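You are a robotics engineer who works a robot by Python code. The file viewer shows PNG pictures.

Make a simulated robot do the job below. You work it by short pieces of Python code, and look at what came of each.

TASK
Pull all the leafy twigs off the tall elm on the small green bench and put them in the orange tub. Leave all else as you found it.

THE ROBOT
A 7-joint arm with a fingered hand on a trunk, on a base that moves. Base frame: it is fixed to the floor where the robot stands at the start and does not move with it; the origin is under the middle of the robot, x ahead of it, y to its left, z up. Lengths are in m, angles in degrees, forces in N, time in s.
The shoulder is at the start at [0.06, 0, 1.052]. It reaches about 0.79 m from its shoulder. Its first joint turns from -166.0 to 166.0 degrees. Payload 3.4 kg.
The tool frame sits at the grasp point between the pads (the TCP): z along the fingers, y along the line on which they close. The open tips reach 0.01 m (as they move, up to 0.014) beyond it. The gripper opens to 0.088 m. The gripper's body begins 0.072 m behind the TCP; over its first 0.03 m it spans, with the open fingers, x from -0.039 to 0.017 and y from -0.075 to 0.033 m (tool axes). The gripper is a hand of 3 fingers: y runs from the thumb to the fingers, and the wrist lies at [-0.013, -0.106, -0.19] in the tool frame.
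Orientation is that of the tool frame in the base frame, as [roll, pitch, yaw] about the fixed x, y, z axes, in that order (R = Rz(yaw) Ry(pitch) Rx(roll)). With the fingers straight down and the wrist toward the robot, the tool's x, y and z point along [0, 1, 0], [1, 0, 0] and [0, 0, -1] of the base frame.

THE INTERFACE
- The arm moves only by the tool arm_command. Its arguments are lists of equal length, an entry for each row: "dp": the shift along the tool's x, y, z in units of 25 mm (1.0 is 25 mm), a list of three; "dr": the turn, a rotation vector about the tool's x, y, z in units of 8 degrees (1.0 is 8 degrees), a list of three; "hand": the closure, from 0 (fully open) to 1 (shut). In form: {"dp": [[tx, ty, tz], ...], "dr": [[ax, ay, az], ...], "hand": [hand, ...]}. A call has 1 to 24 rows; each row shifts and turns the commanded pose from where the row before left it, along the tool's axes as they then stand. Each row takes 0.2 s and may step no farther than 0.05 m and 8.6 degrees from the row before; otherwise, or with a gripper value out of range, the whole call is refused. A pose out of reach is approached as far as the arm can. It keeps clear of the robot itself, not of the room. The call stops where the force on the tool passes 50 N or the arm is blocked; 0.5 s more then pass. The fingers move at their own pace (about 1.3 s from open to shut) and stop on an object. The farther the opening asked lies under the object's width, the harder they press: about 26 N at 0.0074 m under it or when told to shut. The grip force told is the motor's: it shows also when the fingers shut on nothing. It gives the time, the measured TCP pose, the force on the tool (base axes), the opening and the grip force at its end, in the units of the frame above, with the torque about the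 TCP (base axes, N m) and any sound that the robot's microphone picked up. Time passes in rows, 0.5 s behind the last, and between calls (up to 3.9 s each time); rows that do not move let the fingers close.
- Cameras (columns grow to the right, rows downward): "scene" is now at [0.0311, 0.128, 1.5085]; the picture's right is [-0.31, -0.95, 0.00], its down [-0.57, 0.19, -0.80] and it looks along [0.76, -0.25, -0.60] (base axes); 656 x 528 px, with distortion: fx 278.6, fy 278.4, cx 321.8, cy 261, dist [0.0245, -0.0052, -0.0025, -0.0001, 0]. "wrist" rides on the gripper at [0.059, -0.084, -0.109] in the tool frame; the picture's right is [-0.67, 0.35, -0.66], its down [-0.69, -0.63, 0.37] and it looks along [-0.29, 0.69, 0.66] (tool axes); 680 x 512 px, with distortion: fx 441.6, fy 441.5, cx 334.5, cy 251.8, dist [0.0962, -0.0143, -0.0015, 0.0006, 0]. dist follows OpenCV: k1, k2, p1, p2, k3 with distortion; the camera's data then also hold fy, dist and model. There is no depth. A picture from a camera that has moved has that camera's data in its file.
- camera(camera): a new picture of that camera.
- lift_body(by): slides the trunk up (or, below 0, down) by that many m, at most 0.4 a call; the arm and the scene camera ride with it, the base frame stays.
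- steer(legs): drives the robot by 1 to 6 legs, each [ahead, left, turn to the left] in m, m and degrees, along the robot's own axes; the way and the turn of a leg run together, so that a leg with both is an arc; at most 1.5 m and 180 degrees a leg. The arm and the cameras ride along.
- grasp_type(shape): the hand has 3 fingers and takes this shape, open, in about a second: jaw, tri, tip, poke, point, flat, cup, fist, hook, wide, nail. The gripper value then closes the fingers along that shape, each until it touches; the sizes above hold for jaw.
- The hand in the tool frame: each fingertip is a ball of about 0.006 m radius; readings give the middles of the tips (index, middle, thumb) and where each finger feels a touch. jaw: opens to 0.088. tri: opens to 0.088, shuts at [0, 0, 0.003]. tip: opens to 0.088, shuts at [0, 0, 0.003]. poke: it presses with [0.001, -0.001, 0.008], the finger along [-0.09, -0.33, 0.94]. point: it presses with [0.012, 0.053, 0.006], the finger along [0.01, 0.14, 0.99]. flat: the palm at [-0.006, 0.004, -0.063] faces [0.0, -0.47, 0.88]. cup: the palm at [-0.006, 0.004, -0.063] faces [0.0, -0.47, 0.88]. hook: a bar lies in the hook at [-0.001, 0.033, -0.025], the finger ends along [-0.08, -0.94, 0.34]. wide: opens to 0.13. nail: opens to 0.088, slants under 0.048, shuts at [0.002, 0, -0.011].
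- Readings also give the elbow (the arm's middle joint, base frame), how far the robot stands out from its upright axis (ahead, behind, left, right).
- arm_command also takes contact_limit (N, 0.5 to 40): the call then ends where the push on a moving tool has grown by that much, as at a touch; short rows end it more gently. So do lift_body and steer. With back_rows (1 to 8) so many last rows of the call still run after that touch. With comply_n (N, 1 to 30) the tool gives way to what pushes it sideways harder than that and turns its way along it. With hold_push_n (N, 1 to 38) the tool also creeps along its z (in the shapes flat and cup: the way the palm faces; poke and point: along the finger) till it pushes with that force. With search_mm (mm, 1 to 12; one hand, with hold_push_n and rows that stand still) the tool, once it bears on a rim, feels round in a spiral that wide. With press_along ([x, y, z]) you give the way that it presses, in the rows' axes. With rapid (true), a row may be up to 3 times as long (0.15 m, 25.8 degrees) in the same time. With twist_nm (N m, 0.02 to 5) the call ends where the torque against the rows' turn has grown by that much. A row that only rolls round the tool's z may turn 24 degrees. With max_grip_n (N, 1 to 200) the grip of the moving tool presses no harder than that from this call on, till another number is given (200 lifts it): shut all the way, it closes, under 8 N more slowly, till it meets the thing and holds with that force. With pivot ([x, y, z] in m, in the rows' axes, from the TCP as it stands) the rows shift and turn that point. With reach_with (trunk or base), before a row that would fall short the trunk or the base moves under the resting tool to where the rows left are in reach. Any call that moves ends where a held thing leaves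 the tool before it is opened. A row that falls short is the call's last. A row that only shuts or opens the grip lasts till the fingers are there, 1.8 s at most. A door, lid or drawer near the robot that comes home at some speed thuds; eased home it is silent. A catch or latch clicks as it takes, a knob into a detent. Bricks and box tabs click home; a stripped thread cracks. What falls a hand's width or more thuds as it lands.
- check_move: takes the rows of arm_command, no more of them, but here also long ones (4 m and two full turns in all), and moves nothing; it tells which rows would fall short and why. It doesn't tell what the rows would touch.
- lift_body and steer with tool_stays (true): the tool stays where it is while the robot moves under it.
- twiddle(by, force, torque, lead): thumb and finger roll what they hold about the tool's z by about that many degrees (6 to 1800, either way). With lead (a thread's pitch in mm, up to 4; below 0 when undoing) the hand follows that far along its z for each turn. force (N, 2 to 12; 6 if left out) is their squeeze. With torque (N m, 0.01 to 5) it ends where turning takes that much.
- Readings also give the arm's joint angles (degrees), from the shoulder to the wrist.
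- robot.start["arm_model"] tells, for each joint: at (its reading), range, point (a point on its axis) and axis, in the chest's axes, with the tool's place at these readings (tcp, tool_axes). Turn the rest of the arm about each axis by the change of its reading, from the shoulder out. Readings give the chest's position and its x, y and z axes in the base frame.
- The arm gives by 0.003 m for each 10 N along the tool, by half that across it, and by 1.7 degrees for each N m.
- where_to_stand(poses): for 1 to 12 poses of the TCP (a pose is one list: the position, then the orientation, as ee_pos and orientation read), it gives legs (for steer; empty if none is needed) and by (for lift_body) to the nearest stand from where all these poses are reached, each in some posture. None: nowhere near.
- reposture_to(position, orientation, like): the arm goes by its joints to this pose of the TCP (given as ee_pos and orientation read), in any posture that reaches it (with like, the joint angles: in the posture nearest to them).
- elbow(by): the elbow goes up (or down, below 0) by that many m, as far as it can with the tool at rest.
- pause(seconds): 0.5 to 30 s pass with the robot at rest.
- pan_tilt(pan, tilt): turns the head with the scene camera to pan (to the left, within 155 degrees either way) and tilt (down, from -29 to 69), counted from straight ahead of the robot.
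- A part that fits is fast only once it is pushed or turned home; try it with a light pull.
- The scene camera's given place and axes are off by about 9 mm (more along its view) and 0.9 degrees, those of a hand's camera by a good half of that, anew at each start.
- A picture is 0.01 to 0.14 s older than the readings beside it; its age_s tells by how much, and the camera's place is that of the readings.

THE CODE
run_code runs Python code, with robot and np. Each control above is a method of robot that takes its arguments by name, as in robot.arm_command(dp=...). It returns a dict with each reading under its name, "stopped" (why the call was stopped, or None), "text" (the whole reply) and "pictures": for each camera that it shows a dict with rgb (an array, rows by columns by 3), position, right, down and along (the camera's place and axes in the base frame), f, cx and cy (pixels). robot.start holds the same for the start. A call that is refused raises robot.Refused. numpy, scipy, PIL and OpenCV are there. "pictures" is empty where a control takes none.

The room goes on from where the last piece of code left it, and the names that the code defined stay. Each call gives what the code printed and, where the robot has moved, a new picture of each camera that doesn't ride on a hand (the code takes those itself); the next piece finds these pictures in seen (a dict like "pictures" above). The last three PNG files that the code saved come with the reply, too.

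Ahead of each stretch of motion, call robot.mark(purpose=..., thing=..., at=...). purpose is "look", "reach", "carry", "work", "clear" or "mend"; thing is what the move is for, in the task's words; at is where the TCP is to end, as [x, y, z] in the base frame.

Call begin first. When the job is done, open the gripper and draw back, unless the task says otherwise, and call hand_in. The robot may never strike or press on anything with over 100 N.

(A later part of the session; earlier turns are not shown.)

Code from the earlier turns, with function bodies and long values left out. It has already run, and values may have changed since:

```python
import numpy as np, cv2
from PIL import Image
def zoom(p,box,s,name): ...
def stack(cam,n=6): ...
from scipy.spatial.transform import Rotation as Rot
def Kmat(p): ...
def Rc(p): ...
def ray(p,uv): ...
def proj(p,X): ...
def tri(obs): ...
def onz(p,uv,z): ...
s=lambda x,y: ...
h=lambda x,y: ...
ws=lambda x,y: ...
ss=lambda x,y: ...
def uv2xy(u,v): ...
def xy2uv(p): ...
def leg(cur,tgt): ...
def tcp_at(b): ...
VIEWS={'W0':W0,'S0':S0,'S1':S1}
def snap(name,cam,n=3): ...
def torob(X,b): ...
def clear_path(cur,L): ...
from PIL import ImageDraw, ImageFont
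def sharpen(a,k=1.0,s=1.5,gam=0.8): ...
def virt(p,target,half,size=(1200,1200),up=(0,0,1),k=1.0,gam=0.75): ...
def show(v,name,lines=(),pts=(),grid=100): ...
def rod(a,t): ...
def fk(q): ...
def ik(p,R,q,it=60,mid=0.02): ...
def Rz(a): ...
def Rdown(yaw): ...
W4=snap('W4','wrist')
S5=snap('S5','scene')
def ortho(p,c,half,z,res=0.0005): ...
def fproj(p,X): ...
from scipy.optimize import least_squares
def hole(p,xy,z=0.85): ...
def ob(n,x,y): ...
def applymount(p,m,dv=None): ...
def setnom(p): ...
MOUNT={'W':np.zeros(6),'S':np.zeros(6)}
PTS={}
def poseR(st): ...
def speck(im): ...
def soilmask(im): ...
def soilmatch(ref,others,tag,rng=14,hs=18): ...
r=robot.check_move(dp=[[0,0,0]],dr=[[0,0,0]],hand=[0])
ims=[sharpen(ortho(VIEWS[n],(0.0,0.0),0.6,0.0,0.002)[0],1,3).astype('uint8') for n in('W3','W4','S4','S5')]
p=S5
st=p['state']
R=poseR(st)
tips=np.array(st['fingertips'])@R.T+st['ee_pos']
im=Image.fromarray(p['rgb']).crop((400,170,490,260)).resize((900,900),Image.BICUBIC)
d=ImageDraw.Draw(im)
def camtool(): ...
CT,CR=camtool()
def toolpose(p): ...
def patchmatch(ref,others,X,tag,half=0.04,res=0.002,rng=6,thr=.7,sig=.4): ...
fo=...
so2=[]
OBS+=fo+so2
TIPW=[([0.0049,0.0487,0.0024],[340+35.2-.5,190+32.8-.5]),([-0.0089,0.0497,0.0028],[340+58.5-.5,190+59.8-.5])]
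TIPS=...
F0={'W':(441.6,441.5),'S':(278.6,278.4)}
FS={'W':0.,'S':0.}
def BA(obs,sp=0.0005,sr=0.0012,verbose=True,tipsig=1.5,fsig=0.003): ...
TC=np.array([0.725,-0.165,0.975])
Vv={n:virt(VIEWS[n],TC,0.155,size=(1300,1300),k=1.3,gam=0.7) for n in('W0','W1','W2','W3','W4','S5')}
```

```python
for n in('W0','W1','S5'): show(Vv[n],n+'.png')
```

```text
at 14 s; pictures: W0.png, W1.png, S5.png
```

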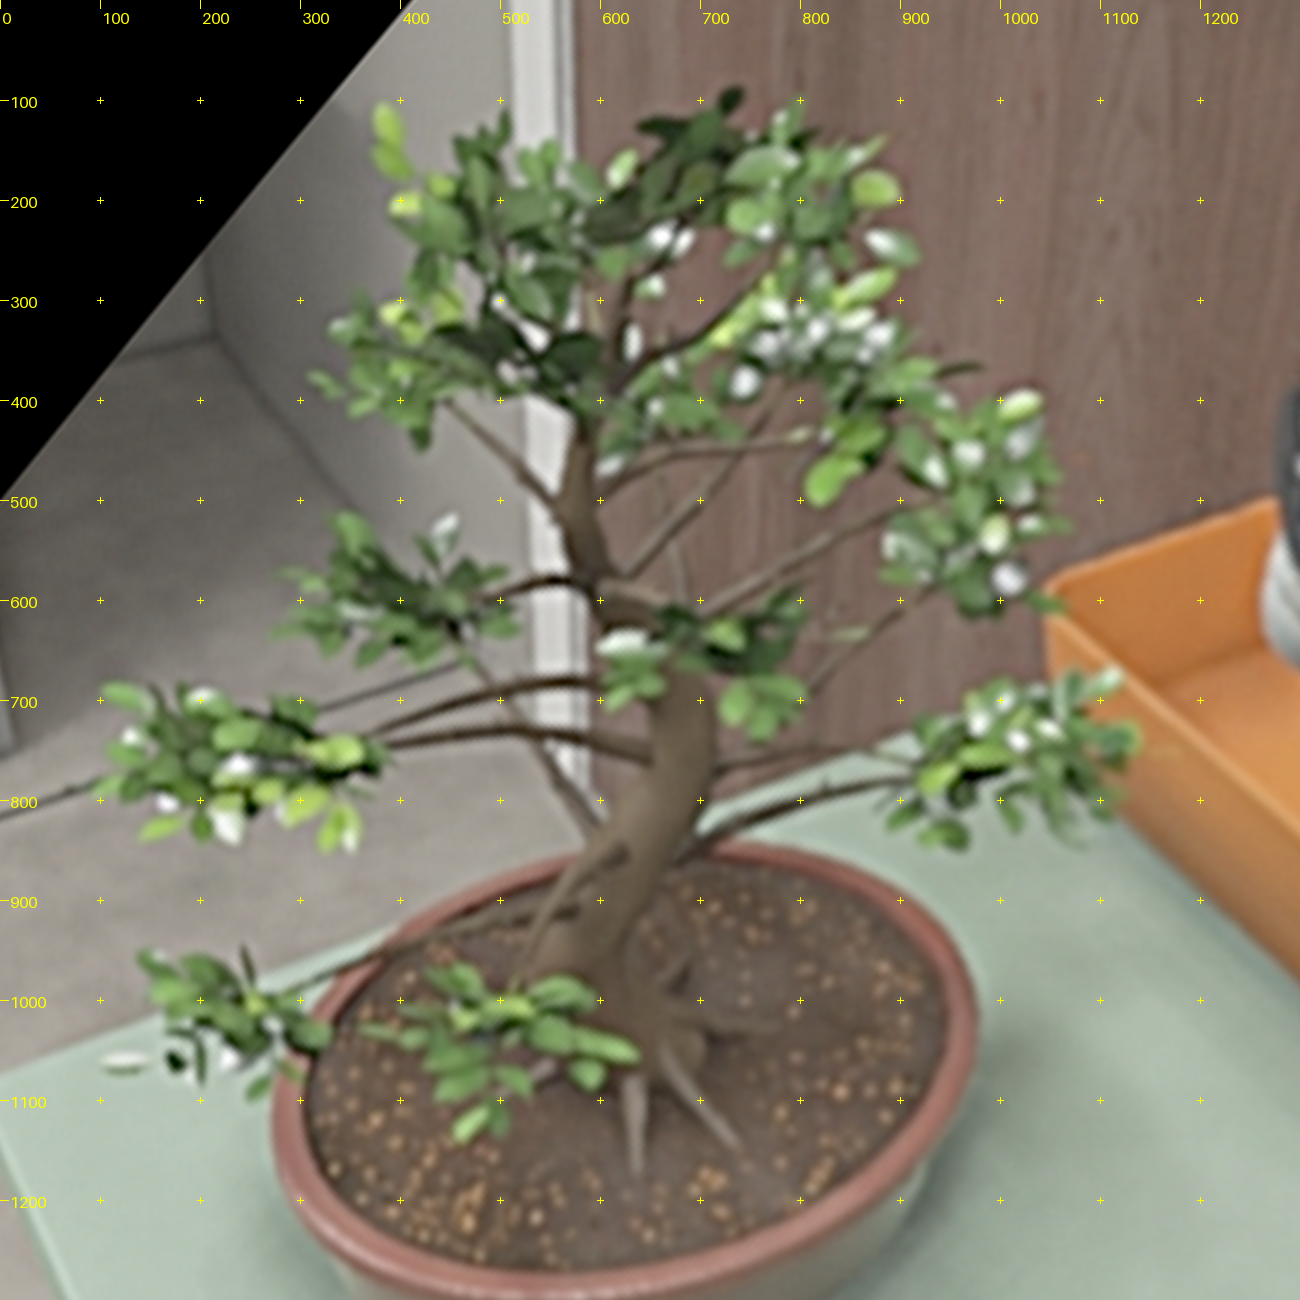

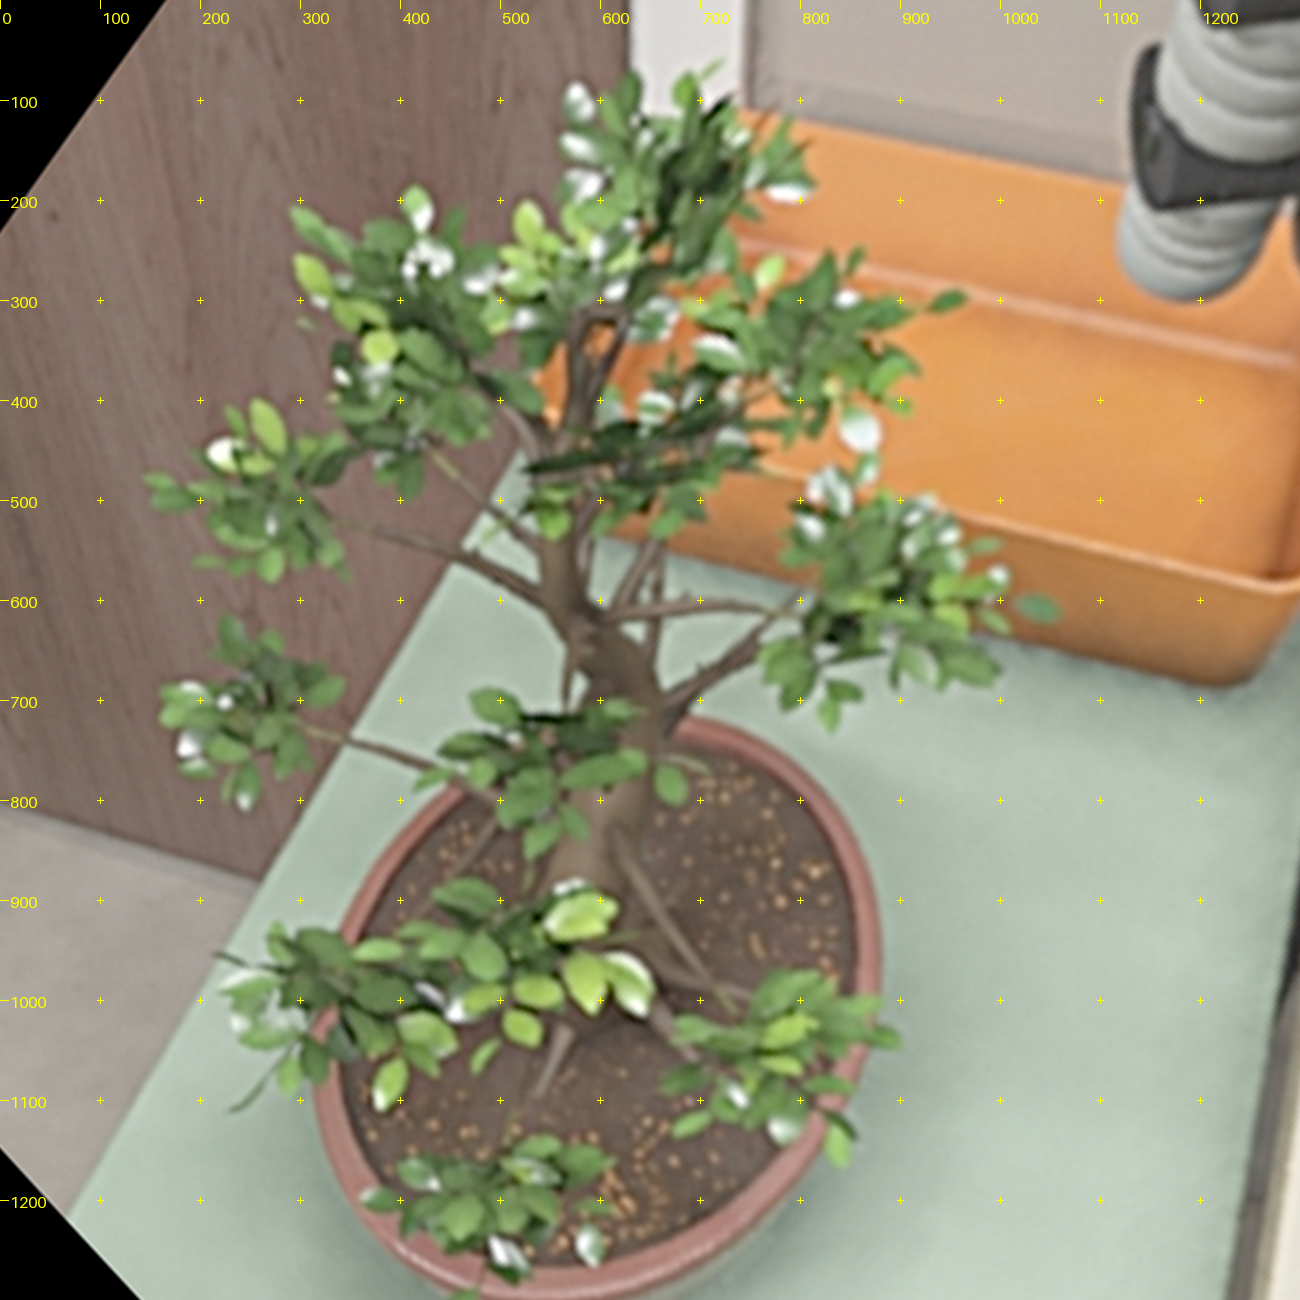

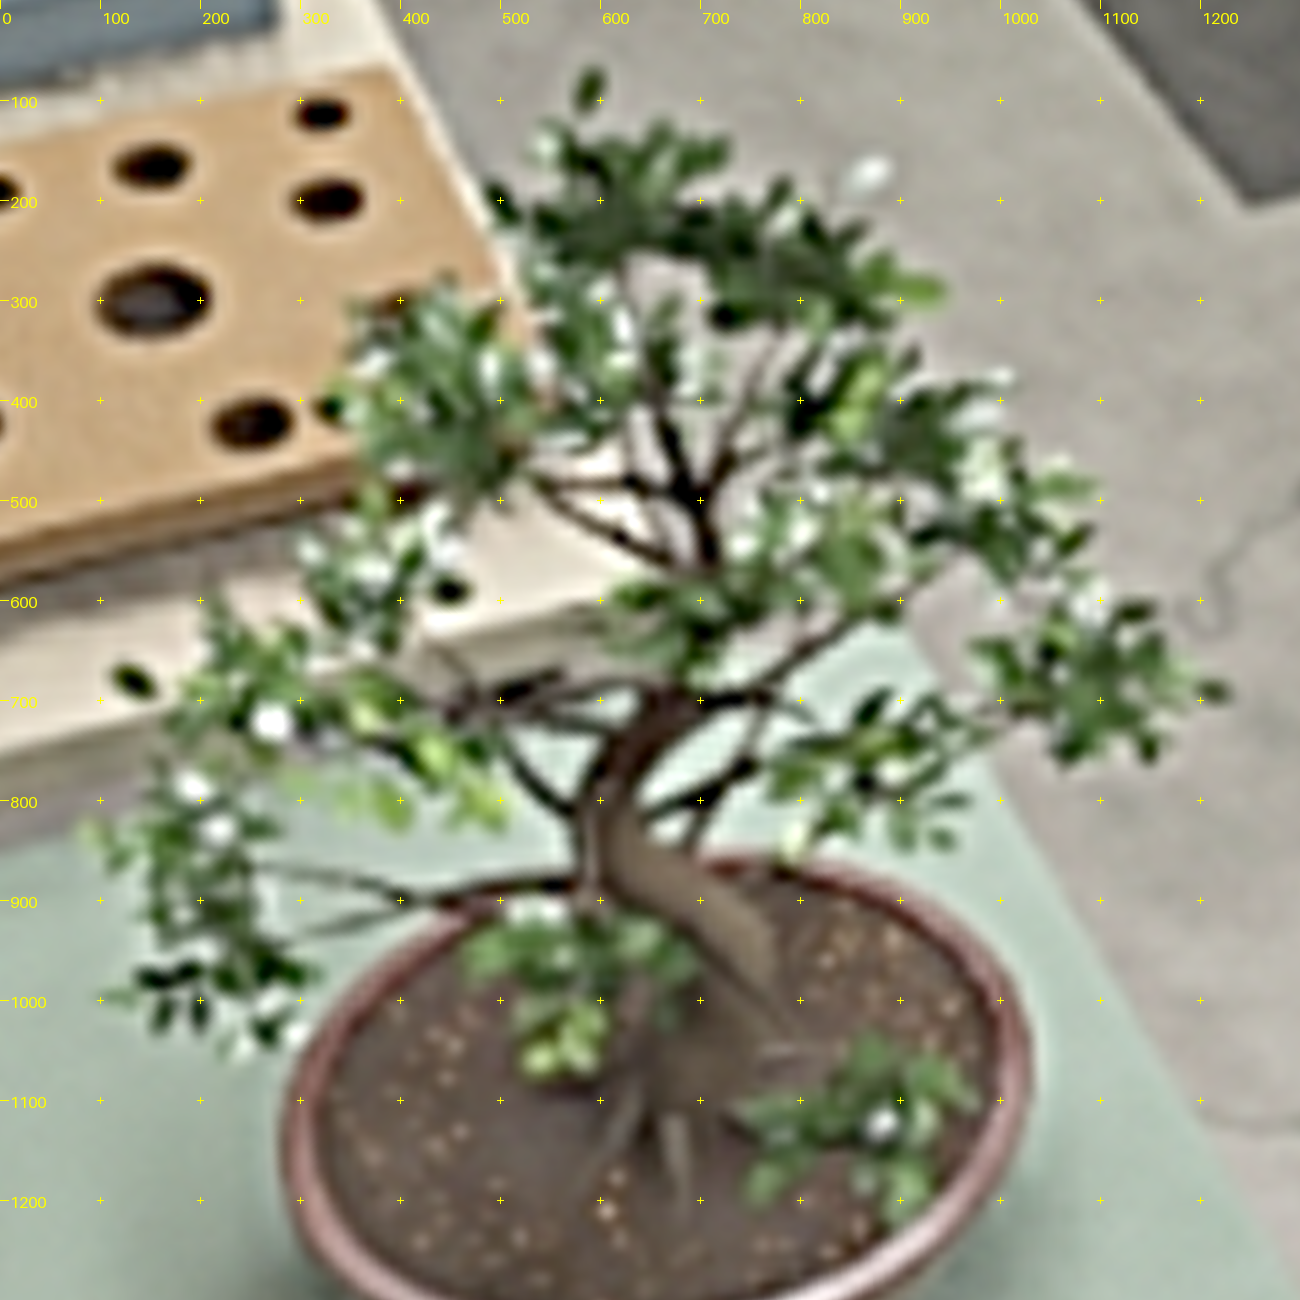

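```python
from scipy.interpolate import CubicSpline
for v in Vv.values(): v['R']=Rc(v)
def segdist(q,pts):
    a=q[:-1];d=q[1:]-a; L2=(d*d).sum(1)+1e-12; w=pts[:,None]-a[None]; t=np.clip((w*d).sum(2)/L2,0,1); e=w-t[...,None]*d; D=np.linalg.norm(e,axis=2); j=D.argmin(1); i=np.arange(len(pts))
    sg=np.sign(d[j,0]*e[i,j,1]-d[j,1]*e[i,j,0]); sg[sg==0]=1
    return D[i,j]*sg,(j+t[i,j])/len(a)
TRK={'W0':[(600,910),(655,830),(683,760),(675,690),(630,615),(590,555),(577,500),(585,430)],
'W3':[(620,1060),(648,1000),(630,920),(595,850),(572,780),(572,730),(605,675),(620,610),(615,540),(600,470)],
'W4':[(650,990),(620,850),(580,780),(590,735),(640,690),(660,640),(650,580),(635,530)],
'W2':[(590,1020),(595,930),(590,800),(578,700),(577,600),(573,480),(562,400)],
'W1':[(590,880),(615,800),(630,720),(610,660),(570,610),(557,540),(560,450)],
'S5':[(690,1070),(720,925),(640,865),(605,815),(630,750),(680,700),(705,520)]}
zk=np.linspace(0.82,1.06,11); zz=np.linspace(0.82,1.06,121)
def trunkc(x): return np.c_[CubicSpline(zk,x.reshape(-1,2))(zz),zz]
def r_(x):
    P=trunkc(x); return np.concatenate([segdist(fproj(Vv[n],P),np.array(q,float))[0]/4 for n,q in TRK.items()]+[np.diff(x.reshape(-1,2),3,axis=0).ravel()/0.02,(x[:2]-[0.7345,-0.156])/.004])
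s_=least_squares(r_,np.tile([0.735,-0.16],11),x_scale=.001); TRUNK=trunkc(s_.x); print(s_.cost); print(TRUNK[::10])
def trunk_at(z): return np.array([np.interp(z,zz,TRUNK[:,0]),np.interp(z,zz,TRUNK[:,1]),z])
TR={'W2':dict(a=[(565,888),(480,888),(400,895),(310,912)],b=[(555,652),(480,630),(410,610),(335,593)],c=[(548,680),(500,650),(450,640),(380,652)],d=[(555,610),(530,560),(500,505)],e=[(520,630),(490,580),(455,515)],f=[(555,525),(500,480),(430,450)],g=[(548,340),(540,290),(533,245)],h=[(570,335),(600,315),(630,275),(655,235)],i=[(605,455),(650,395),(695,340)],j=[(600,485),(660,470),(710,445)],k=[(605,635),(680,597),(780,550)],l=[(615,705),(670,640),(740,578)],m=[(605,640),(650,665),(690,695)],n=[(610,730),(650,790)],o=[(615,862),(690,873),(760,888)],p=[(625,935),(670,985)],q=[(580,780),(600,880),(625,1020)]),
'W3':dict(A=[(598,918),(520,957),(470,992),(405,1043)],B=[(662,942),(750,960),(840,995)],C=[(588,792),(680,845),(770,915),(860,995)],D=[(640,860),(740,848),(820,835),(900,823)],E=[(605,735),(700,757),(800,790),(900,818)],F=[(635,657),(690,650),(760,662),(840,660)],G=[(645,635),(690,585),(730,530),(780,485)],H=[(635,510),(680,475),(730,455)],I=[(602,585),(570,545),(520,528),(460,528)],J=[(583,665),(520,605),(470,548)],K=[(562,675),(520,620),(460,520),(410,450)],L=[(570,690),(510,708),(430,703),(370,660),(305,612)],M=[(488,700),(468,650),(450,595)],N=[(590,530),(585,470)],O=[(560,430),(510,385),(465,295)],P=[(578,365),(600,335),(622,300),(630,250)],Q=[(530,775),(470,715),(400,700),(290,716)]),
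'W4':dict(A=[(600,790),(700,803),(800,835),(900,885),(985,917)],B=[(725,882),(850,882),(970,898)],C=[(630,737),(750,738),(850,740),(965,738)],D=[(715,800),(800,765),(900,705)],E=[(680,668),(740,653),(820,647),(890,630)],F=[(683,615),(697,575)],G=[(735,490),(800,445)],H=[(630,495),(600,450),(612,380),(627,290)],I=[(600,505),(520,472),(470,435),(430,390)],J=[(630,605),(590,550),(560,470),(545,400)],K=[(640,622),(600,607),(550,613),(500,637)],L=[(612,688),(550,668)],M=[(547,640),(550,570),(543,505)],N=[(420,585),(370,555),(320,525)],O=[(555,745),(490,760),(435,792)],P=[(607,740),(614,790),(608,850)],Q=[(530,785),(470,758),(410,742)]),
'W0':dict(a=[(578,910),(480,922),(390,952),(280,997)],b=[(627,852),(580,880),(545,925),(520,975)],c=[(652,760),(580,738),(500,732),(390,745)],d=[(600,683),(530,683),(450,703),(370,733)],e=[(603,830),(550,765),(500,700),(465,650)],f=[(595,590),(560,580),(520,587),(480,602)],g=[(560,505),(500,452),(445,402)],h=[(600,492),(660,458),(730,447),(815,435)],i=[(630,575),(700,505),(750,440),(780,390)],j=[(700,610),(790,560),(890,512)],k=[(810,695),(860,640),(925,595)],l=[(717,770),(790,752),(880,752)],m=[(680,858),(750,820),(830,792),(910,780)],n=[(612,390),(660,355),(710,328),(755,280)],o=[(612,345),(628,290),(680,240)],p=[(682,590),(675,540),(660,470)]),
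'W1':dict(a=[(500,800),(420,765),(345,738),(300,730)],b=[(545,603),(480,565),(410,538),(335,520)],c=[(535,540),(480,495),(425,447)],d=[(545,455),(515,415),(475,375)],e=[(578,400),(578,340),(595,313),(640,290)],f=[(585,400),(610,350),(640,280)],g=[(605,615),(680,607),(750,607),(800,615)],h=[(665,712),(720,675),(790,612)],i=[(612,610),(655,540)],j=[(650,660),(658,560)],k=[(615,835),(670,925),(740,1010)],l=[(575,650),(568,705)],m=[(495,825),(455,872)],n=[(585,570),(598,500)]),
'S5':dict(a=[(680,495),(630,485),(540,485)],b=[(680,568),(610,530),(540,490)],c=[(712,490),(745,420),(775,340)],d=[(685,480),(655,400),(625,280)],e=[(580,887),(490,888),(400,905),(290,935)],f=[(420,900),(340,875),(260,868)],g=[(575,815),(530,775),(495,735)],h=[(700,700),(770,690),(850,625)],i=[(645,812),(700,788),(755,765)],j=[(640,688),(560,695),(470,715)],k=[(610,725),(540,718)])}
tt=np.linspace(0,1,31)
def bez(C,t=tt):
    t=np.asarray(t)[:,None]
    return (1-t)**3*C[0]+3*t*(1-t)**2*C[1]+3*t*t*(1-t)*C[2]+t**3*C[3]
def twigcurve(x):
    # root z, azimuth, elevation, arch, side bend, root offsets, cubic terms
    z,az,el,ar,sb,ox,oy,c1,c2=x; Lh=0.125
    P0=trunk_at(z)+[ox,oy,0]; d=np.array([np.cos(az)*np.cos(el),np.sin(az)*np.cos(el),np.sin(el)]); sd=np.array([-np.sin(az),np.cos(az),0]); up=np.cross(d,sd)
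    return bez(np.array([P0,P0+d*Lh/3+up*(ar+c1)+sd*(sb+c2),P0+d*Lh*2/3+up*(ar-c1)+sd*(sb-c2),P0+d*Lh]))
def fittwig(obs,inits=None,w=1.0):
    def r(x):
        P=twigcurve(x); return np.concatenate([segdist(fproj(v,P),q)[0]/sg for v,q,sg in obs]+[w*np.array([(x[2]-.45)/.4,(x[3]-.006)/.012,x[4]/.006,x[5]/.002,x[6]/.002,x[7]/.006,x[8]/.004])])
    if inits is None:
        cand=[]
        for z in np.arange(0.85,1.06,.01):
            for az in np.radians(np.arange(0,360,15)):
                for el in(.2,.55,.9,1.3):
                    x=np.array([z,az,el,.006,0,0,0,0,0]); cand.append(((r(x)**2).sum(),x))
        cand.sort(key=lambda c:c[0]); inits=[c[1] for c in cand[:3]]
    ss_=[least_squares(r,x,x_scale=[.003,.05,.05,.003,.003,.002,.002,.003,.003],max_nfev=40) for x in inits]; s_=min(ss_,key=lambda s:s.cost); return s_.x,s_.cost
def ob_(s): return [(Vv[k[:2]],np.array(TR[k[:2]][k[2]],float),3. if k[0]=='W' else 7.) for k in s.split()]
G={'1':'W2a W3A W0e W1a','2':'W2p W3B W4B W0a','3':'W2q W3C W4A W0c','4':'W2o W3D W4D W0b W1k','5':'W2n W3E W4C W0d','6':'W2m W3F W4E W0f','7':'W2k W3G W1g','8':'W2j W3H W4G','9':'W2f W3I W4K','10':'W2g W3O W4I W0n','11':'W2h W3P W4H W0o','12':'W2b W1b W4P','13':'W2i W4J','14':'W2l W1h W0m','15':'W2c W4O'}
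TW={}
for k,s in G.items():
    x,c=fittwig(ob_(s)); TW[k]=x; P=twigcurve(x)
    m=[(n+j,round(float(np.abs(segdist(fproj(Vv[n],P),np.array(q,float))[0]).mean()))) for n in TR for j,q in TR[n].items()]
    print(k,s,'cost %.1f z %.3f az %.0f el %.0f'%(c,x[0],np.degrees(x[1])%360,np.degrees(x[2])),np.round(x[3:]*1e3),[a for a in m if a[1]<14])
```

```text
27.504164365176333
[[ 0.7329 -0.1575  0.82  ]
 [ 0.7413 -0.1431  0.84  ]
 [ 0.7356 -0.1376  0.86  ]
 [ 0.7335 -0.1471  0.88  ]
 [ 0.7379 -0.1624  0.9   ]
 [ 0.7419 -0.1717  0.92  ]
 [ 0.7435 -0.1736  0.94  ]
 [ 0.7439 -0.1656  0.96  ]
 [ 0.741  -0.1553  0.98  ]
 [ 0.7382 -0.1492  1.    ]
 [ 0.7379 -0.149   1.02  ]
 [ 0.7395 -0.1524  1.04  ]
 [ 0.7424 -0.1549  1.06  ]]
1 W2a W3A W0e W1a cost 7.4 z 0.891 az 34 el 15 [ 8. -3.  1. -1. -1. -2.] [('W2a', 1), ('W3A', 1), ('W0e', 4), ('W1a', 2)]
2 W2p W3B W4B W0a cost 2.5 z 0.883 az 125 el 11 [14.  2. -1. -1.  3.  0.] [('W2p', 3), ('W3B', 1), ('W4B', 1), ('W0a', 1)]
3 W2q W3C W4A W0c cost 14.3 z 0.922 az 108 el 17 [12.  0.  1.  1.  9. -1.] [('W2q', 5), ('W3C', 2), ('W4A', 3), ('W0c', 2), ('W1m', 1), ('S5i', 11)]
4 W2o W3D W4D W0b W1k cost 13.2 z 0.899 az 163 el 16 [  9. -10.   0.   0.   5.  -0.] [('W2o', 4), ('W3D', 2), ('W4D', 5), ('W0b', 0), ('W1k', 2)]
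5 W2n W3E W4C W0d cost 4.1 z 0.946 az 128 el 16 [11. -9. -0. -0.  5.  1.] [('W2n', 3), ('W3E', 1), ('W4C', 2), ('W0d', 1), ('S5h', 11)]
6 W2m W3F W4E W0f cost 13.9 z 0.985 az 138 el 19 [ 4. -5. -3. -3.  7. -1.] [('W2m', 3), ('W3F', 4), ('W4E', 2), ('W0f', 3), ('W1l', 2)]
7 W2k W3G W1g cost 3.9 z 0.986 az 206 el 14 [12.  1. -1.  2.  1. -1.] [('W2k', 1), ('W3G', 2), ('W4F', 7), ('W1g', 2)]
8 W2j W3H W4G cost 8.4 z 1.032 az 152 el 42 [-0.  2. -0. -0. -2.  2.] [('W2j', 3), ('W3H', 5), ('W4G', 3), ('S5c', 4)]
9 W2f W3I W4K cost 16.1 z 1.006 az 4 el 24 [14. -6. -2. -4. 20. -6.] [('W2f', 1), ('W3I', 5), ('W4K', 1), ('W1d', 2)]
10 W2g W3O W4I W0n cost 16.3 z 1.041 az 291 el 42 [-16.   5.  -4.  -3. -13.   5.] [('W2g', 1), ('W3O', 3), ('W4I', 3), ('W0n', 3), ('W1f', 6), ('S5a', 8)]
11 W2h W3P W4H W0o cost 59.7 z 1.040 az 215 el 49 [13.  8.  2. -1. 20.  8.] [('W2h', 7), ('W3P', 7), ('W4H', 7), ('W0o', 4), ('W1e', 9), ('S5d', 3)]
12 W2b W1b W4P cost 65.9 z 0.976 az 48 el 47 [-8.  3.  1. -1.  3. -9.] [('W2b', 8), ('W4P', 3), ('W0g', 11), ('W1b', 9)]
13 W2i W4J cost 6.6 z 1.016 az 244 el 20 [ 1. 10.  3. -0. -1.  9.] [('W2i', 1), ('W3N', 1), ('W3P', 9), ('W4J', 2), ('W0h', 12), ('S5b', 2)]
14 W2l W1h W0m cost 102.5 z 0.861 az 256 el 40 [-2. 31.  3. -1. -2. -5.] [('W2l', 10), ('W0m', 4)]
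15 W2c W4O cost 8.3 z 0.956 az 335 el -32 [17. -3.  1.  2.  9. -3.] [('W2c', 2), ('W4O', 2)]
at 14 s; pictures: none, as the robot has not moved
```

```python
import itertools,time
t0=time.time()
lib=np.array([[z,az,el,ar,0,0,0,0.003,0] for z in np.arange(0.88,1.062,.003) for az in np.radians(np.arange(0,360,5)) for el in np.radians(np.arange(5,60,7)) for ar in(.01,)])
PC=np.array([twigcurve(x)[::2] for x in lib]); print(PC.shape,time.time()-t0)
DM={}
for n in TR:
    q=fproj(Vv[n],PC.reshape(-1,3)).reshape(len(lib),-1,2).astype('float32'); a=q[:,:-1]; d=q[:,1:]-a; L2=(d*d).sum(2)+1e-6
    for j,pts in TR[n].items():
        e=[]
        for pt in np.array(pts,'float32'):
            w=pt-a; t=np.clip((w*d).sum(2)/L2,0,1); e.append(np.linalg.norm(w-t[...,None]*d,axis=2).min(1))
        DM[n+j]=np.sqrt((np.array(e)**2).mean(0))
used=set(' '.join(G[k] for k in '1234567').split())|{'W1m','S5i','S5h','W1l','W4F'}
keys=[k for k in DM if k not in used]
for it in range(18):
    sc=np.zeros(len(lib)); best={}
    for n in TR:
        ks=[k for k in keys if k[:2]==n]
        if not ks: continue
        M=np.array([DM[k]*(0.7 if n=='S5' else 1) for k in ks]); best[n]=(ks,M.argmin(0),M.min(0)); sc+=np.clip(1-(M.min(0)/20)**2,0,1)
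    i=sc.argmax(); sel=[ks[j[i]] for ks,j,m in best.values() if m[i]<17]
    if len(sel)<2: break
    x,c=fittwig(ob_(' '.join(sel)),[lib[i]])
    print('%.1f'%sc[i],' '.join(sel),'cost %.1f z %.3f az %.0f el %.0f'%(c,x[0],np.degrees(x[1])%360,np.degrees(x[2])),np.round(x[3:]*1e3)); keys=[k for k in keys if k not in sel]
print(keys)
```

```text
(35136, 16, 3) 1.9814019203186035
5.2 W2d W3J W4L W0i W1n S5j cost 20.7 z 0.980 az 319 el 25 [ 4. -9. -0. -0. -4. -2.]
5.1 W2g W3O W4I W0n W1f S5a cost 23.0 z 1.040 az 290 el 40 [-16.   5.  -3.  -2.  -9.   4.]
4.8 W3K W4N W0j W1i S5k cost 3.6 z 0.964 az 288 el 16 [ 7. -2. -0. -0. -2.  1.]
4.5 W2e W4Q W0k W1j S5e cost 7.1 z 0.898 az 306 el 19 [12. -3. -1. -1. -0. -6.]
3.8 W2j W3H W4G S5c cost 8.9 z 1.032 az 152 el 43 [-0.  2. -0. -0. -2.  2.]
3.5 W3N W0l W1h S5g cost 21.1 z 0.917 az 252 el 15 [18. -1. -0.  0.  3.  0.]
3.5 W2c W4P W0g W1b cost 15.6 z 0.958 az 50 el 28 [28.  7.  3.  3.  8.  1.]
3.4 W2f W3I W4K W0o W1d cost 31.6 z 1.009 az 347 el 4 [24.  8. -2. -5. 29. -8.]
3.0 W2b W4O W0p W1c cost 21.7 z 0.954 az 4 el 16 [ 4. -5. -1. -2.  4. -6.]
2.8 W2h W3P W4H W1e S5d cost 74.0 z 1.044 az 213 el 53 [ 5.  5.  1. -2. 27.  9.]
2.7 W2i W4J W0h S5b cost 12.7 z 1.009 az 245 el 22 [ 7. 11.  1. -0.  5. 10.]
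2.3 W3M W0m S5f cost 3.4 z 0.877 az 279 el 16 [10.  9.  0. -1. -1. -0.]
1.8 W2l W4M cost 2.7 z 0.928 az 232 el 17 [ 7.  4.  1. -1.  1.  4.]
['W3L', 'W3Q']
at 14 s; pictures: none, as the robot has not moved
```

```python
G={'1':'W2a W3A W0e W1a','2':'W2p W3B W4B W0a','3':'W2q W3C W4A W0c W1m','4':'W2o W3D W4D W0b W1k','5':'W2n W3E W4C W0d','6':'W2m W3F W4E W0f W1l','7':'W2k W3G W1g W4F','8':'W2j W3H W4G S5c','9':'W2f W3I W4K W1d','10':'W2g W3O W4I W0n S5a','11':'W2h W3P W4H W0o S5d','12':'W2b W3L W4O W1c','13':'W2i W4J W0h S5b','14':'W2d W3J W4L W0i W1n S5j','15':'W3K W4N W0j W1i S5k','16':'W2e W4Q W0k W1j S5e','17':'W0l W1h S5g W2l','18':'W3M W0m S5f','19':'W2c W1b','20':'W4P W0g'}
def refit(k,s=None,init=None):
    if s: G[k]=s
    x,c=fittwig(ob_(G[k]),init); TW[k]=x; P=twigcurve(x)
    m=[(n+j,round(float(np.abs(segdist(fproj(Vv[n],P),np.array(q,float))[0]).mean()))) for n in TR for j,q in TR[n].items()]
    print(k,G[k],'cost %.1f z %.3f az %.0f el %.0f'%(c,x[0],np.degrees(x[1])%360,np.degrees(x[2])),np.round(x[3:]*1e3),[a for a in m if a[1]<14])
for k in G: refit(k)
COL=['red','cyan','magenta','yellow','blue','white']
def overlay(v,name,ks=None): return show(v,name,[(k,twigcurve(TW[k]),COL[i%6]) for i,k in enumerate(TW) if ks is None or k in ks]+[('',TRUNK,'black')])
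for n in('W2','W3','W0'): overlay(Vv[n],n+'.png')
```

```text
1 W2a W3A W0e W1a cost 7.4 z 0.891 az 34 el 15 [ 8. -3.  1. -1. -1. -2.] [('W2a', 1), ('W3A', 1), ('W0e', 4), ('W1a', 2)]
2 W2p W3B W4B W0a cost 2.5 z 0.883 az 125 el 11 [14.  2. -1. -1.  3.  0.] [('W2p', 3), ('W3B', 1), ('W4B', 1), ('W0a', 1)]
3 W2q W3C W4A W0c W1m cost 14.4 z 0.922 az 108 el 17 [13. -0.  1.  1.  9. -1.] [('W2q', 5), ('W3C', 2), ('W4A', 3), ('W0c', 2), ('W1m', 1), ('S5i', 11)]
4 W2o W3D W4D W0b W1k cost 13.2 z 0.899 az 163 el 16 [  9. -10.   0.   0.   5.  -0.] [('W2o', 4), ('W3D', 2), ('W4D', 5), ('W0b', 0), ('W1k', 2)]
5 W2n W3E W4C W0d cost 4.1 z 0.946 az 128 el 16 [11. -9. -0. -0.  5.  1.] [('W2n', 3), ('W3E', 1), ('W4C', 2), ('W0d', 1), ('S5h', 11)]
6 W2m W3F W4E W0f W1l cost 14.1 z 0.985 az 138 el 19 [ 4. -5. -3. -3.  7. -1.] [('W2m', 3), ('W3F', 4), ('W4E', 2), ('W0f', 4), ('W1l', 1)]
7 W2k W3G W1g W4F cost 5.3 z 0.988 az 208 el 12 [14. -1. -2.  2.  1. -2.] [('W2k', 1), ('W3G', 2), ('W4F', 2), ('W1g', 2)]
8 W2j W3H W4G S5c cost 8.9 z 1.032 az 152 el 43 [-0.  2. -0. -0. -2.  2.] [('W2j', 3), ('W3H', 5), ('W4G', 3), ('S5c', 3)]
9 W2f W3I W4K W1d cost 17.0 z 1.006 az 6 el 24 [15. -6. -2. -5. 19. -7.] [('W2f', 1), ('W3I', 4), ('W4K', 1), ('W1d', 2)]
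10 W2g W3O W4I W0n S5a cost 18.3 z 1.040 az 291 el 43 [-17.   5.  -4.  -2. -11.   4.] [('W2g', 2), ('W3O', 3), ('W4I', 3), ('W0n', 3), ('W1f', 5), ('S5a', 8)]
11 W2h W3P W4H W0o S5d cost 60.4 z 1.045 az 213 el 49 [ 8.  6.  2. -1. 20.  8.] [('W2h', 7), ('W3P', 7), ('W4H', 7), ('W0o', 4), ('W1e', 9), ('S5d', 3)]
12 W2b W3L W4O W1c cost 113.5 z 0.957 az 33 el 50 [-19. -15.  -1.  -5.  -9. -18.] [('W2b', 10), ('W3L', 8), ('W4O', 8), ('W1c', 10), ('S5i', 12)]
13 W2i W4J W0h S5b cost 12.7 z 1.009 az 245 el 22 [ 6. 11.  1. -0.  5. 10.] [('W2i', 3), ('W3N', 3), ('W3P', 9), ('W4J', 2), ('W0h', 3), ('S5b', 6)]
14 W2d W3J W4L W0i W1n S5j cost 20.7 z 0.980 az 319 el 25 [ 4. -9. -0. -0. -4. -2.] [('W2d', 5), ('W3J', 5), ('W4L', 3), ('W0i', 2), ('W1n', 2), ('S5j', 6)]
15 W3K W4N W0j W1i S5k cost 3.6 z 0.964 az 288 el 16 [ 7. -2. -0. -0. -2.  1.] [('W2g', 11), ('W3J', 12), ('W3K', 2), ('W4N', 2), ('W0j', 1), ('W1i', 1), ('S5k', 5)]
16 W2e W4Q W0k W1j S5e cost 7.1 z 0.898 az 306 el 19 [12. -3. -1. -1. -0. -6.] [('W2e', 1), ('W4Q', 2), ('W0k', 3), ('W1j', 3), ('S5e', 4)]
17 W0l W1h S5g W2l cost 48.3 z 0.915 az 229 el 20 [21. 13.  1. -1. -1.  4.] [('W2l', 7), ('W3H', 13), ('W4M', 5), ('W0l', 3), ('W1h', 10), ('S5g', 3)]
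18 W3M W0m S5f cost 3.4 z 0.877 az 279 el 16 [10.  9.  0. -1. -1. -0.] [('W3M', 1), ('W0m', 2), ('W1h', 9), ('S5f', 4)]
19 W2c W1b cost 2.7 z 0.937 az 57 el 41 [22. -2.  1.  0.  1. -1.] [('W2c', 2), ('W0g', 2), ('W1b', 1)]
20 W4P W0g cost 4.4 z 0.973 az 47 el 22 [17.  2.  0. -2.  7. -1.] [('W2c', 12), ('W4P', 3), ('W0g', 2), ('W1b', 3)]
at 14 s; pictures: W2.png, W3.png, W0.png
```

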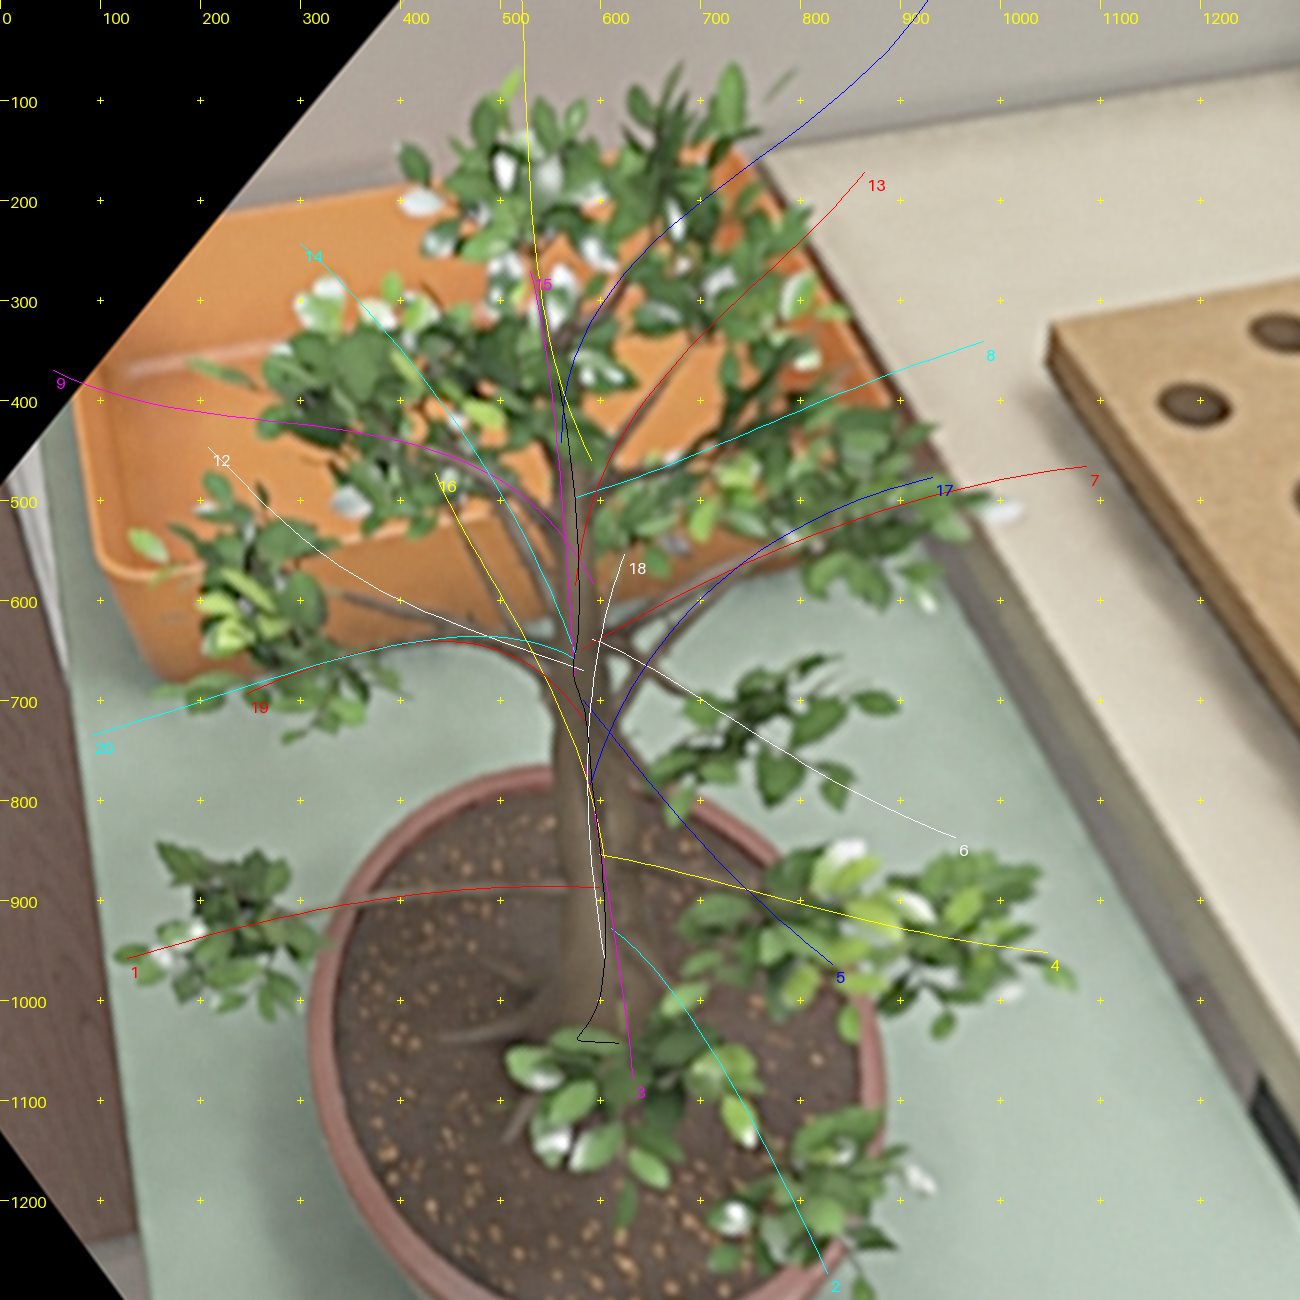

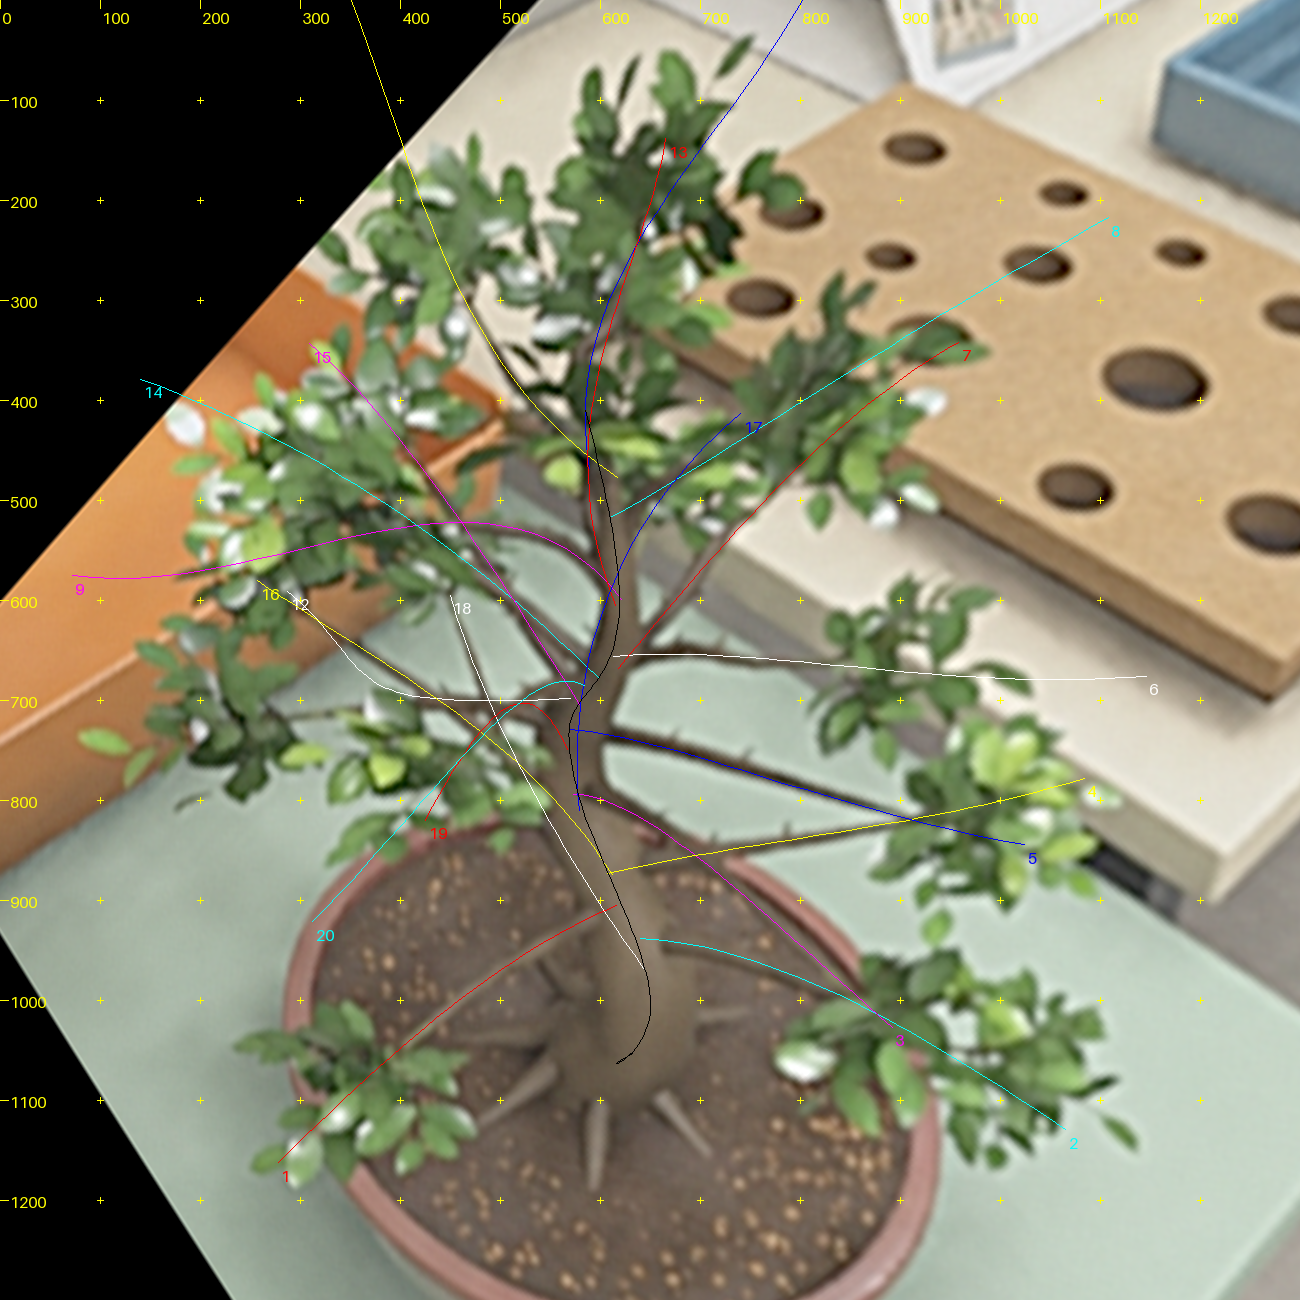

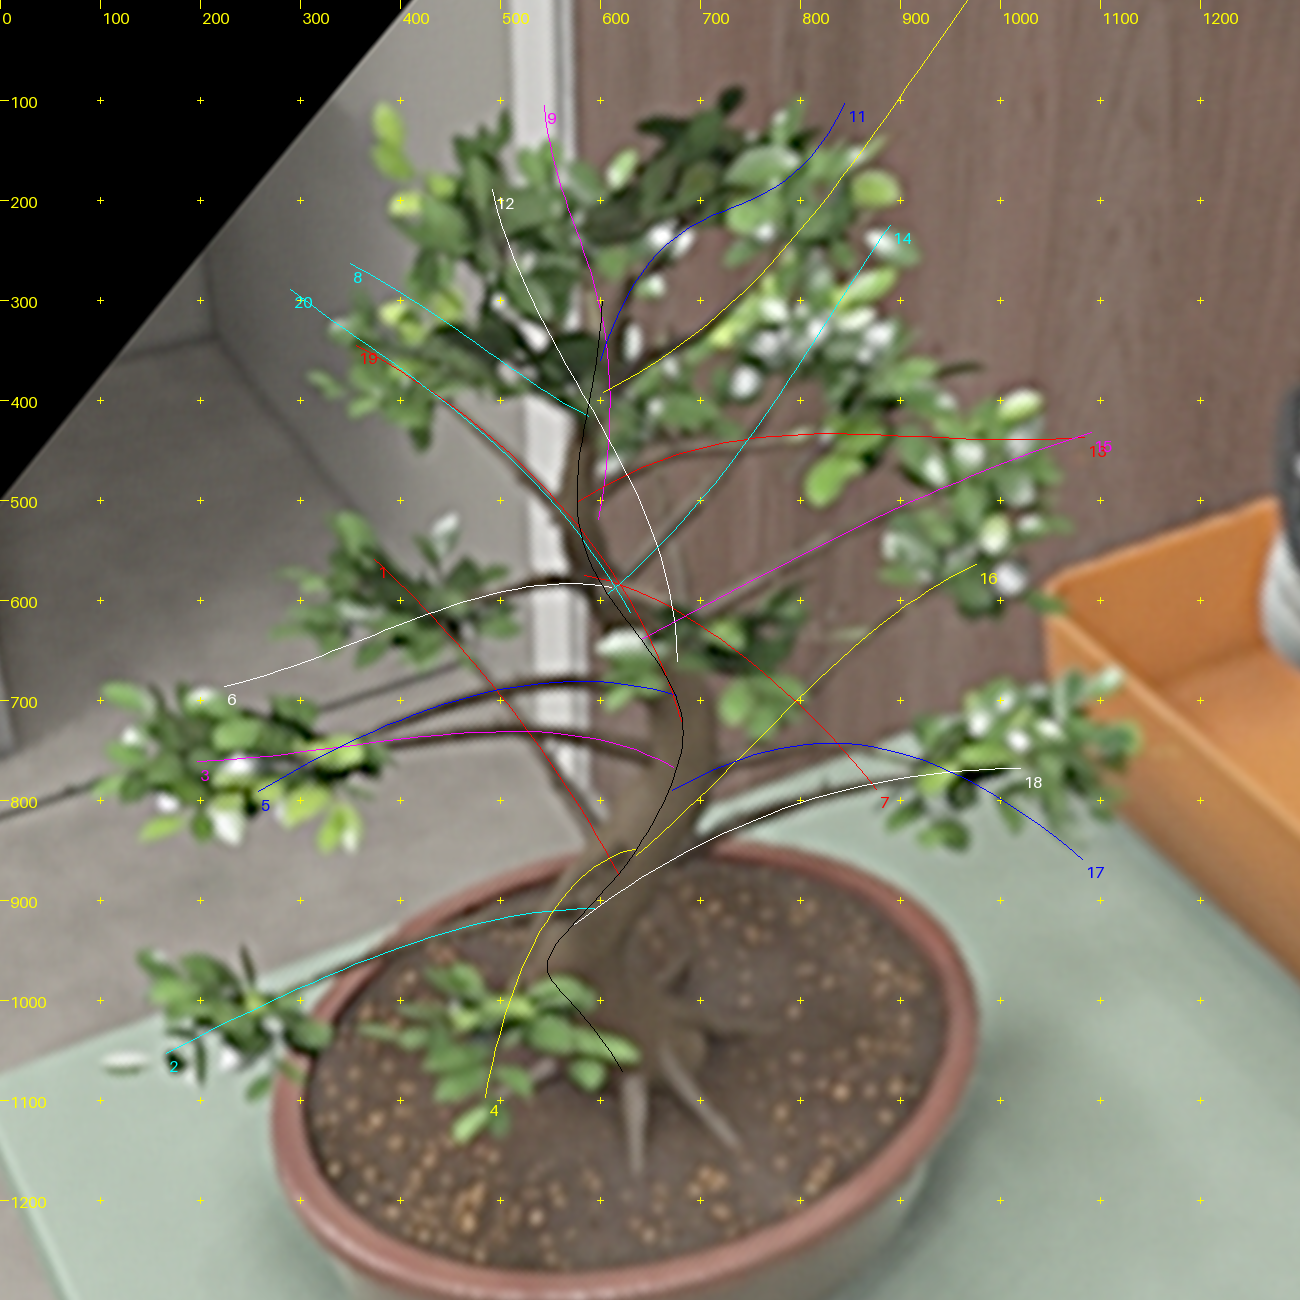

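```python
TUFT={'11':dict(W2=(680,160),W3=(660,170),W4=(640,200),W0=(680,170),S5=(630,200)),
'10':dict(W2=(520,180),W3=(440,230),W4=(390,330),W0=(810,190),S5=(440,380)),
'8':dict(W2=(770,410),W3=(820,370),W4=(840,370),W0=(510,350),S5=(800,260),W1=(630,440)),
'21':dict(W2=(500,380),W3=(600,430),W4=(700,520),W0=(480,210),S5=(830,410)),
'13':dict(W2=(740,280),W0=(880,420),W1=(820,330),W4=(540,290)),
'9':dict(W2=(340,390),W3=(330,530),W4=(440,660),S5=(690,620)),
'6':dict(W2=(770,730),W3=(910,670),W4=(950,600),W0=(400,600),W1=(550,760)),
'20':dict(W3=(430,780),W4=(600,900),W0=(390,360),W1=(260,490)),
'7':dict(W2=(870,500),W3=(850,430),W0=(710,670),W1=(860,620)),
'1':dict(W2=(230,930),W3=(350,1090),W1=(250,710),S5=(860,1130)),
'2':dict(W2=(810,1190),W3=(1020,1060),W0=(220,1020),W1=(490,1200)),
'3':dict(W2=(620,1090),W3=(880,1030),W1=(330,1000),W4=(1060,930)),
'4':dict(W0=(500,1040),W1=(780,1050),W2=(960,930)),
'5':dict(W2=(800,930),W3=(1000,810),W4=(1060,730),W1=(520,970)),
'12':dict(W2=(250,580),W3=(210,720),W1=(400,400),S5=(570,980)),
'14':dict(W2=(380,350),W3=(290,440),W0=(820,320),W1=(550,270)),
'15':dict(W0=(980,450),W3=(360,400),W2=(530,310)),
'16':dict(W2=(400,470),W3=(250,570),W0=(970,570)),
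'17':dict(W0=(1000,760),W1=(880,560)),
'18':dict(W0=(990,780),W3=(430,560),W1=(660,480))}
for k,d in TUFT.items():
    X,e=tri([(Vv[n],q) for n,q in d.items()]); print(k,X,[n+str(np.round(a).astype(int)) for n,a in zip(d,e)])
```

```text
11 [ 0.7201 -0.1712  1.1045] ['W2[0 7]', 'W3[ 3 -9]', 'W4[ 6 11]', 'W0[ 1 -7]', 'S5[-7  2]']
10 [ 0.7589 -0.2022  1.0789] ['W2[10 -7]', 'W3[ 1 -8]', 'W4[-1 -4]', 'W0[ 1 -4]', 'S5[12 23]']
8 [ 0.6987 -0.1362  1.0747] ['W2[-15  -1]', 'W3[ 2 -6]', 'W4[12 -1]', 'W0[ 4 -4]', 'S5[-5  2]', 'W1[ 4 11]']
21 [ 0.7485 -0.1268  1.079 ] ['W2[-8 10]', 'W3[-2 -4]', 'W4[0 1]', 'W0[-8  3]', 'S5[-12 -10]']
13 [ 0.7144 -0.2127  1.0493] ['W2[-4  2]', 'W0[ -8 -16]', 'W1[22  9]', 'W4[-4  8]']
9 [ 0.7928 -0.1494  1.0528] ['W2[-19   8]', 'W3[ 24 -24]', 'W4[0 8]', 'S5[-6  9]']
6 [ 0.6893 -0.1072  1.0161] ['W2[-2 -1]', 'W3[-10 -12]', 'W4[ 6 10]', 'W0[-12   6]', 'W1[12 -3]']
20 [ 0.7915 -0.1054  1.018 ] ['W3[ 0 -4]', 'W4[9 5]', 'W0[12 -5]', 'W1[-5  7]']
7 [ 0.6729 -0.178   1.0161] ['W2[18 13]', 'W3[-7  8]', 'W0[ 10 -24]', 'W1[1 4]']
1 [ 0.8177 -0.105   0.9202] ['W2[-2 -1]', 'W3[0 0]', 'W1[0 2]', 'S5[-1 -1]']
2 [ 0.6679 -0.0638  0.9148] ['W2[5 4]', 'W3[3 8]', 'W0[ 6 -8]', 'W1[ 4 -2]']
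3 [ 0.7081 -0.0538  0.9624] ['W2[ 6 -8]', 'W3[18  1]', 'W1[-6 -3]', 'W4[-13  10]']
4 [ 0.6434 -0.1296  0.9309] ['W0[ 4 -6]', 'W1[2 4]', 'W2[0 3]']
5 [ 0.6753 -0.0819  0.9849] ['W2[10  2]', 'W3[-5 15]', 'W4[ 2 -7]', 'W1[ -1 -12]']
12 [ 0.8282 -0.1704  0.9795] ['W2[ -8 -16]', 'W3[3 4]', 'W1[-3 15]', 'S5[-5 -4]']
14 [ 0.7992 -0.207   1.0233] ['W2[ 1 -5]', 'W3[-8 11]', 'W0[-13  -6]', 'W1[19  1]']
15 [ 0.7731 -0.25    1.0014] ['W0[  5 -10]', 'W3[-1 -7]', 'W2[ 2 17]']
16 [ 0.8102 -0.2571  0.94  ] ['W2[20  2]', 'W3[-8 15]', 'W0[  3 -15]']
17 [ 0.7281 -0.2537  0.9381] ['W0[ 5 -8]', 'W1[0 8]']
18 [ 0.7676 -0.2476  0.9285] ['W0[-34 -96]', 'W3[-23  43]', 'W1[100  50]']
at 14 s; pictures: none, as the robot has not moved
```

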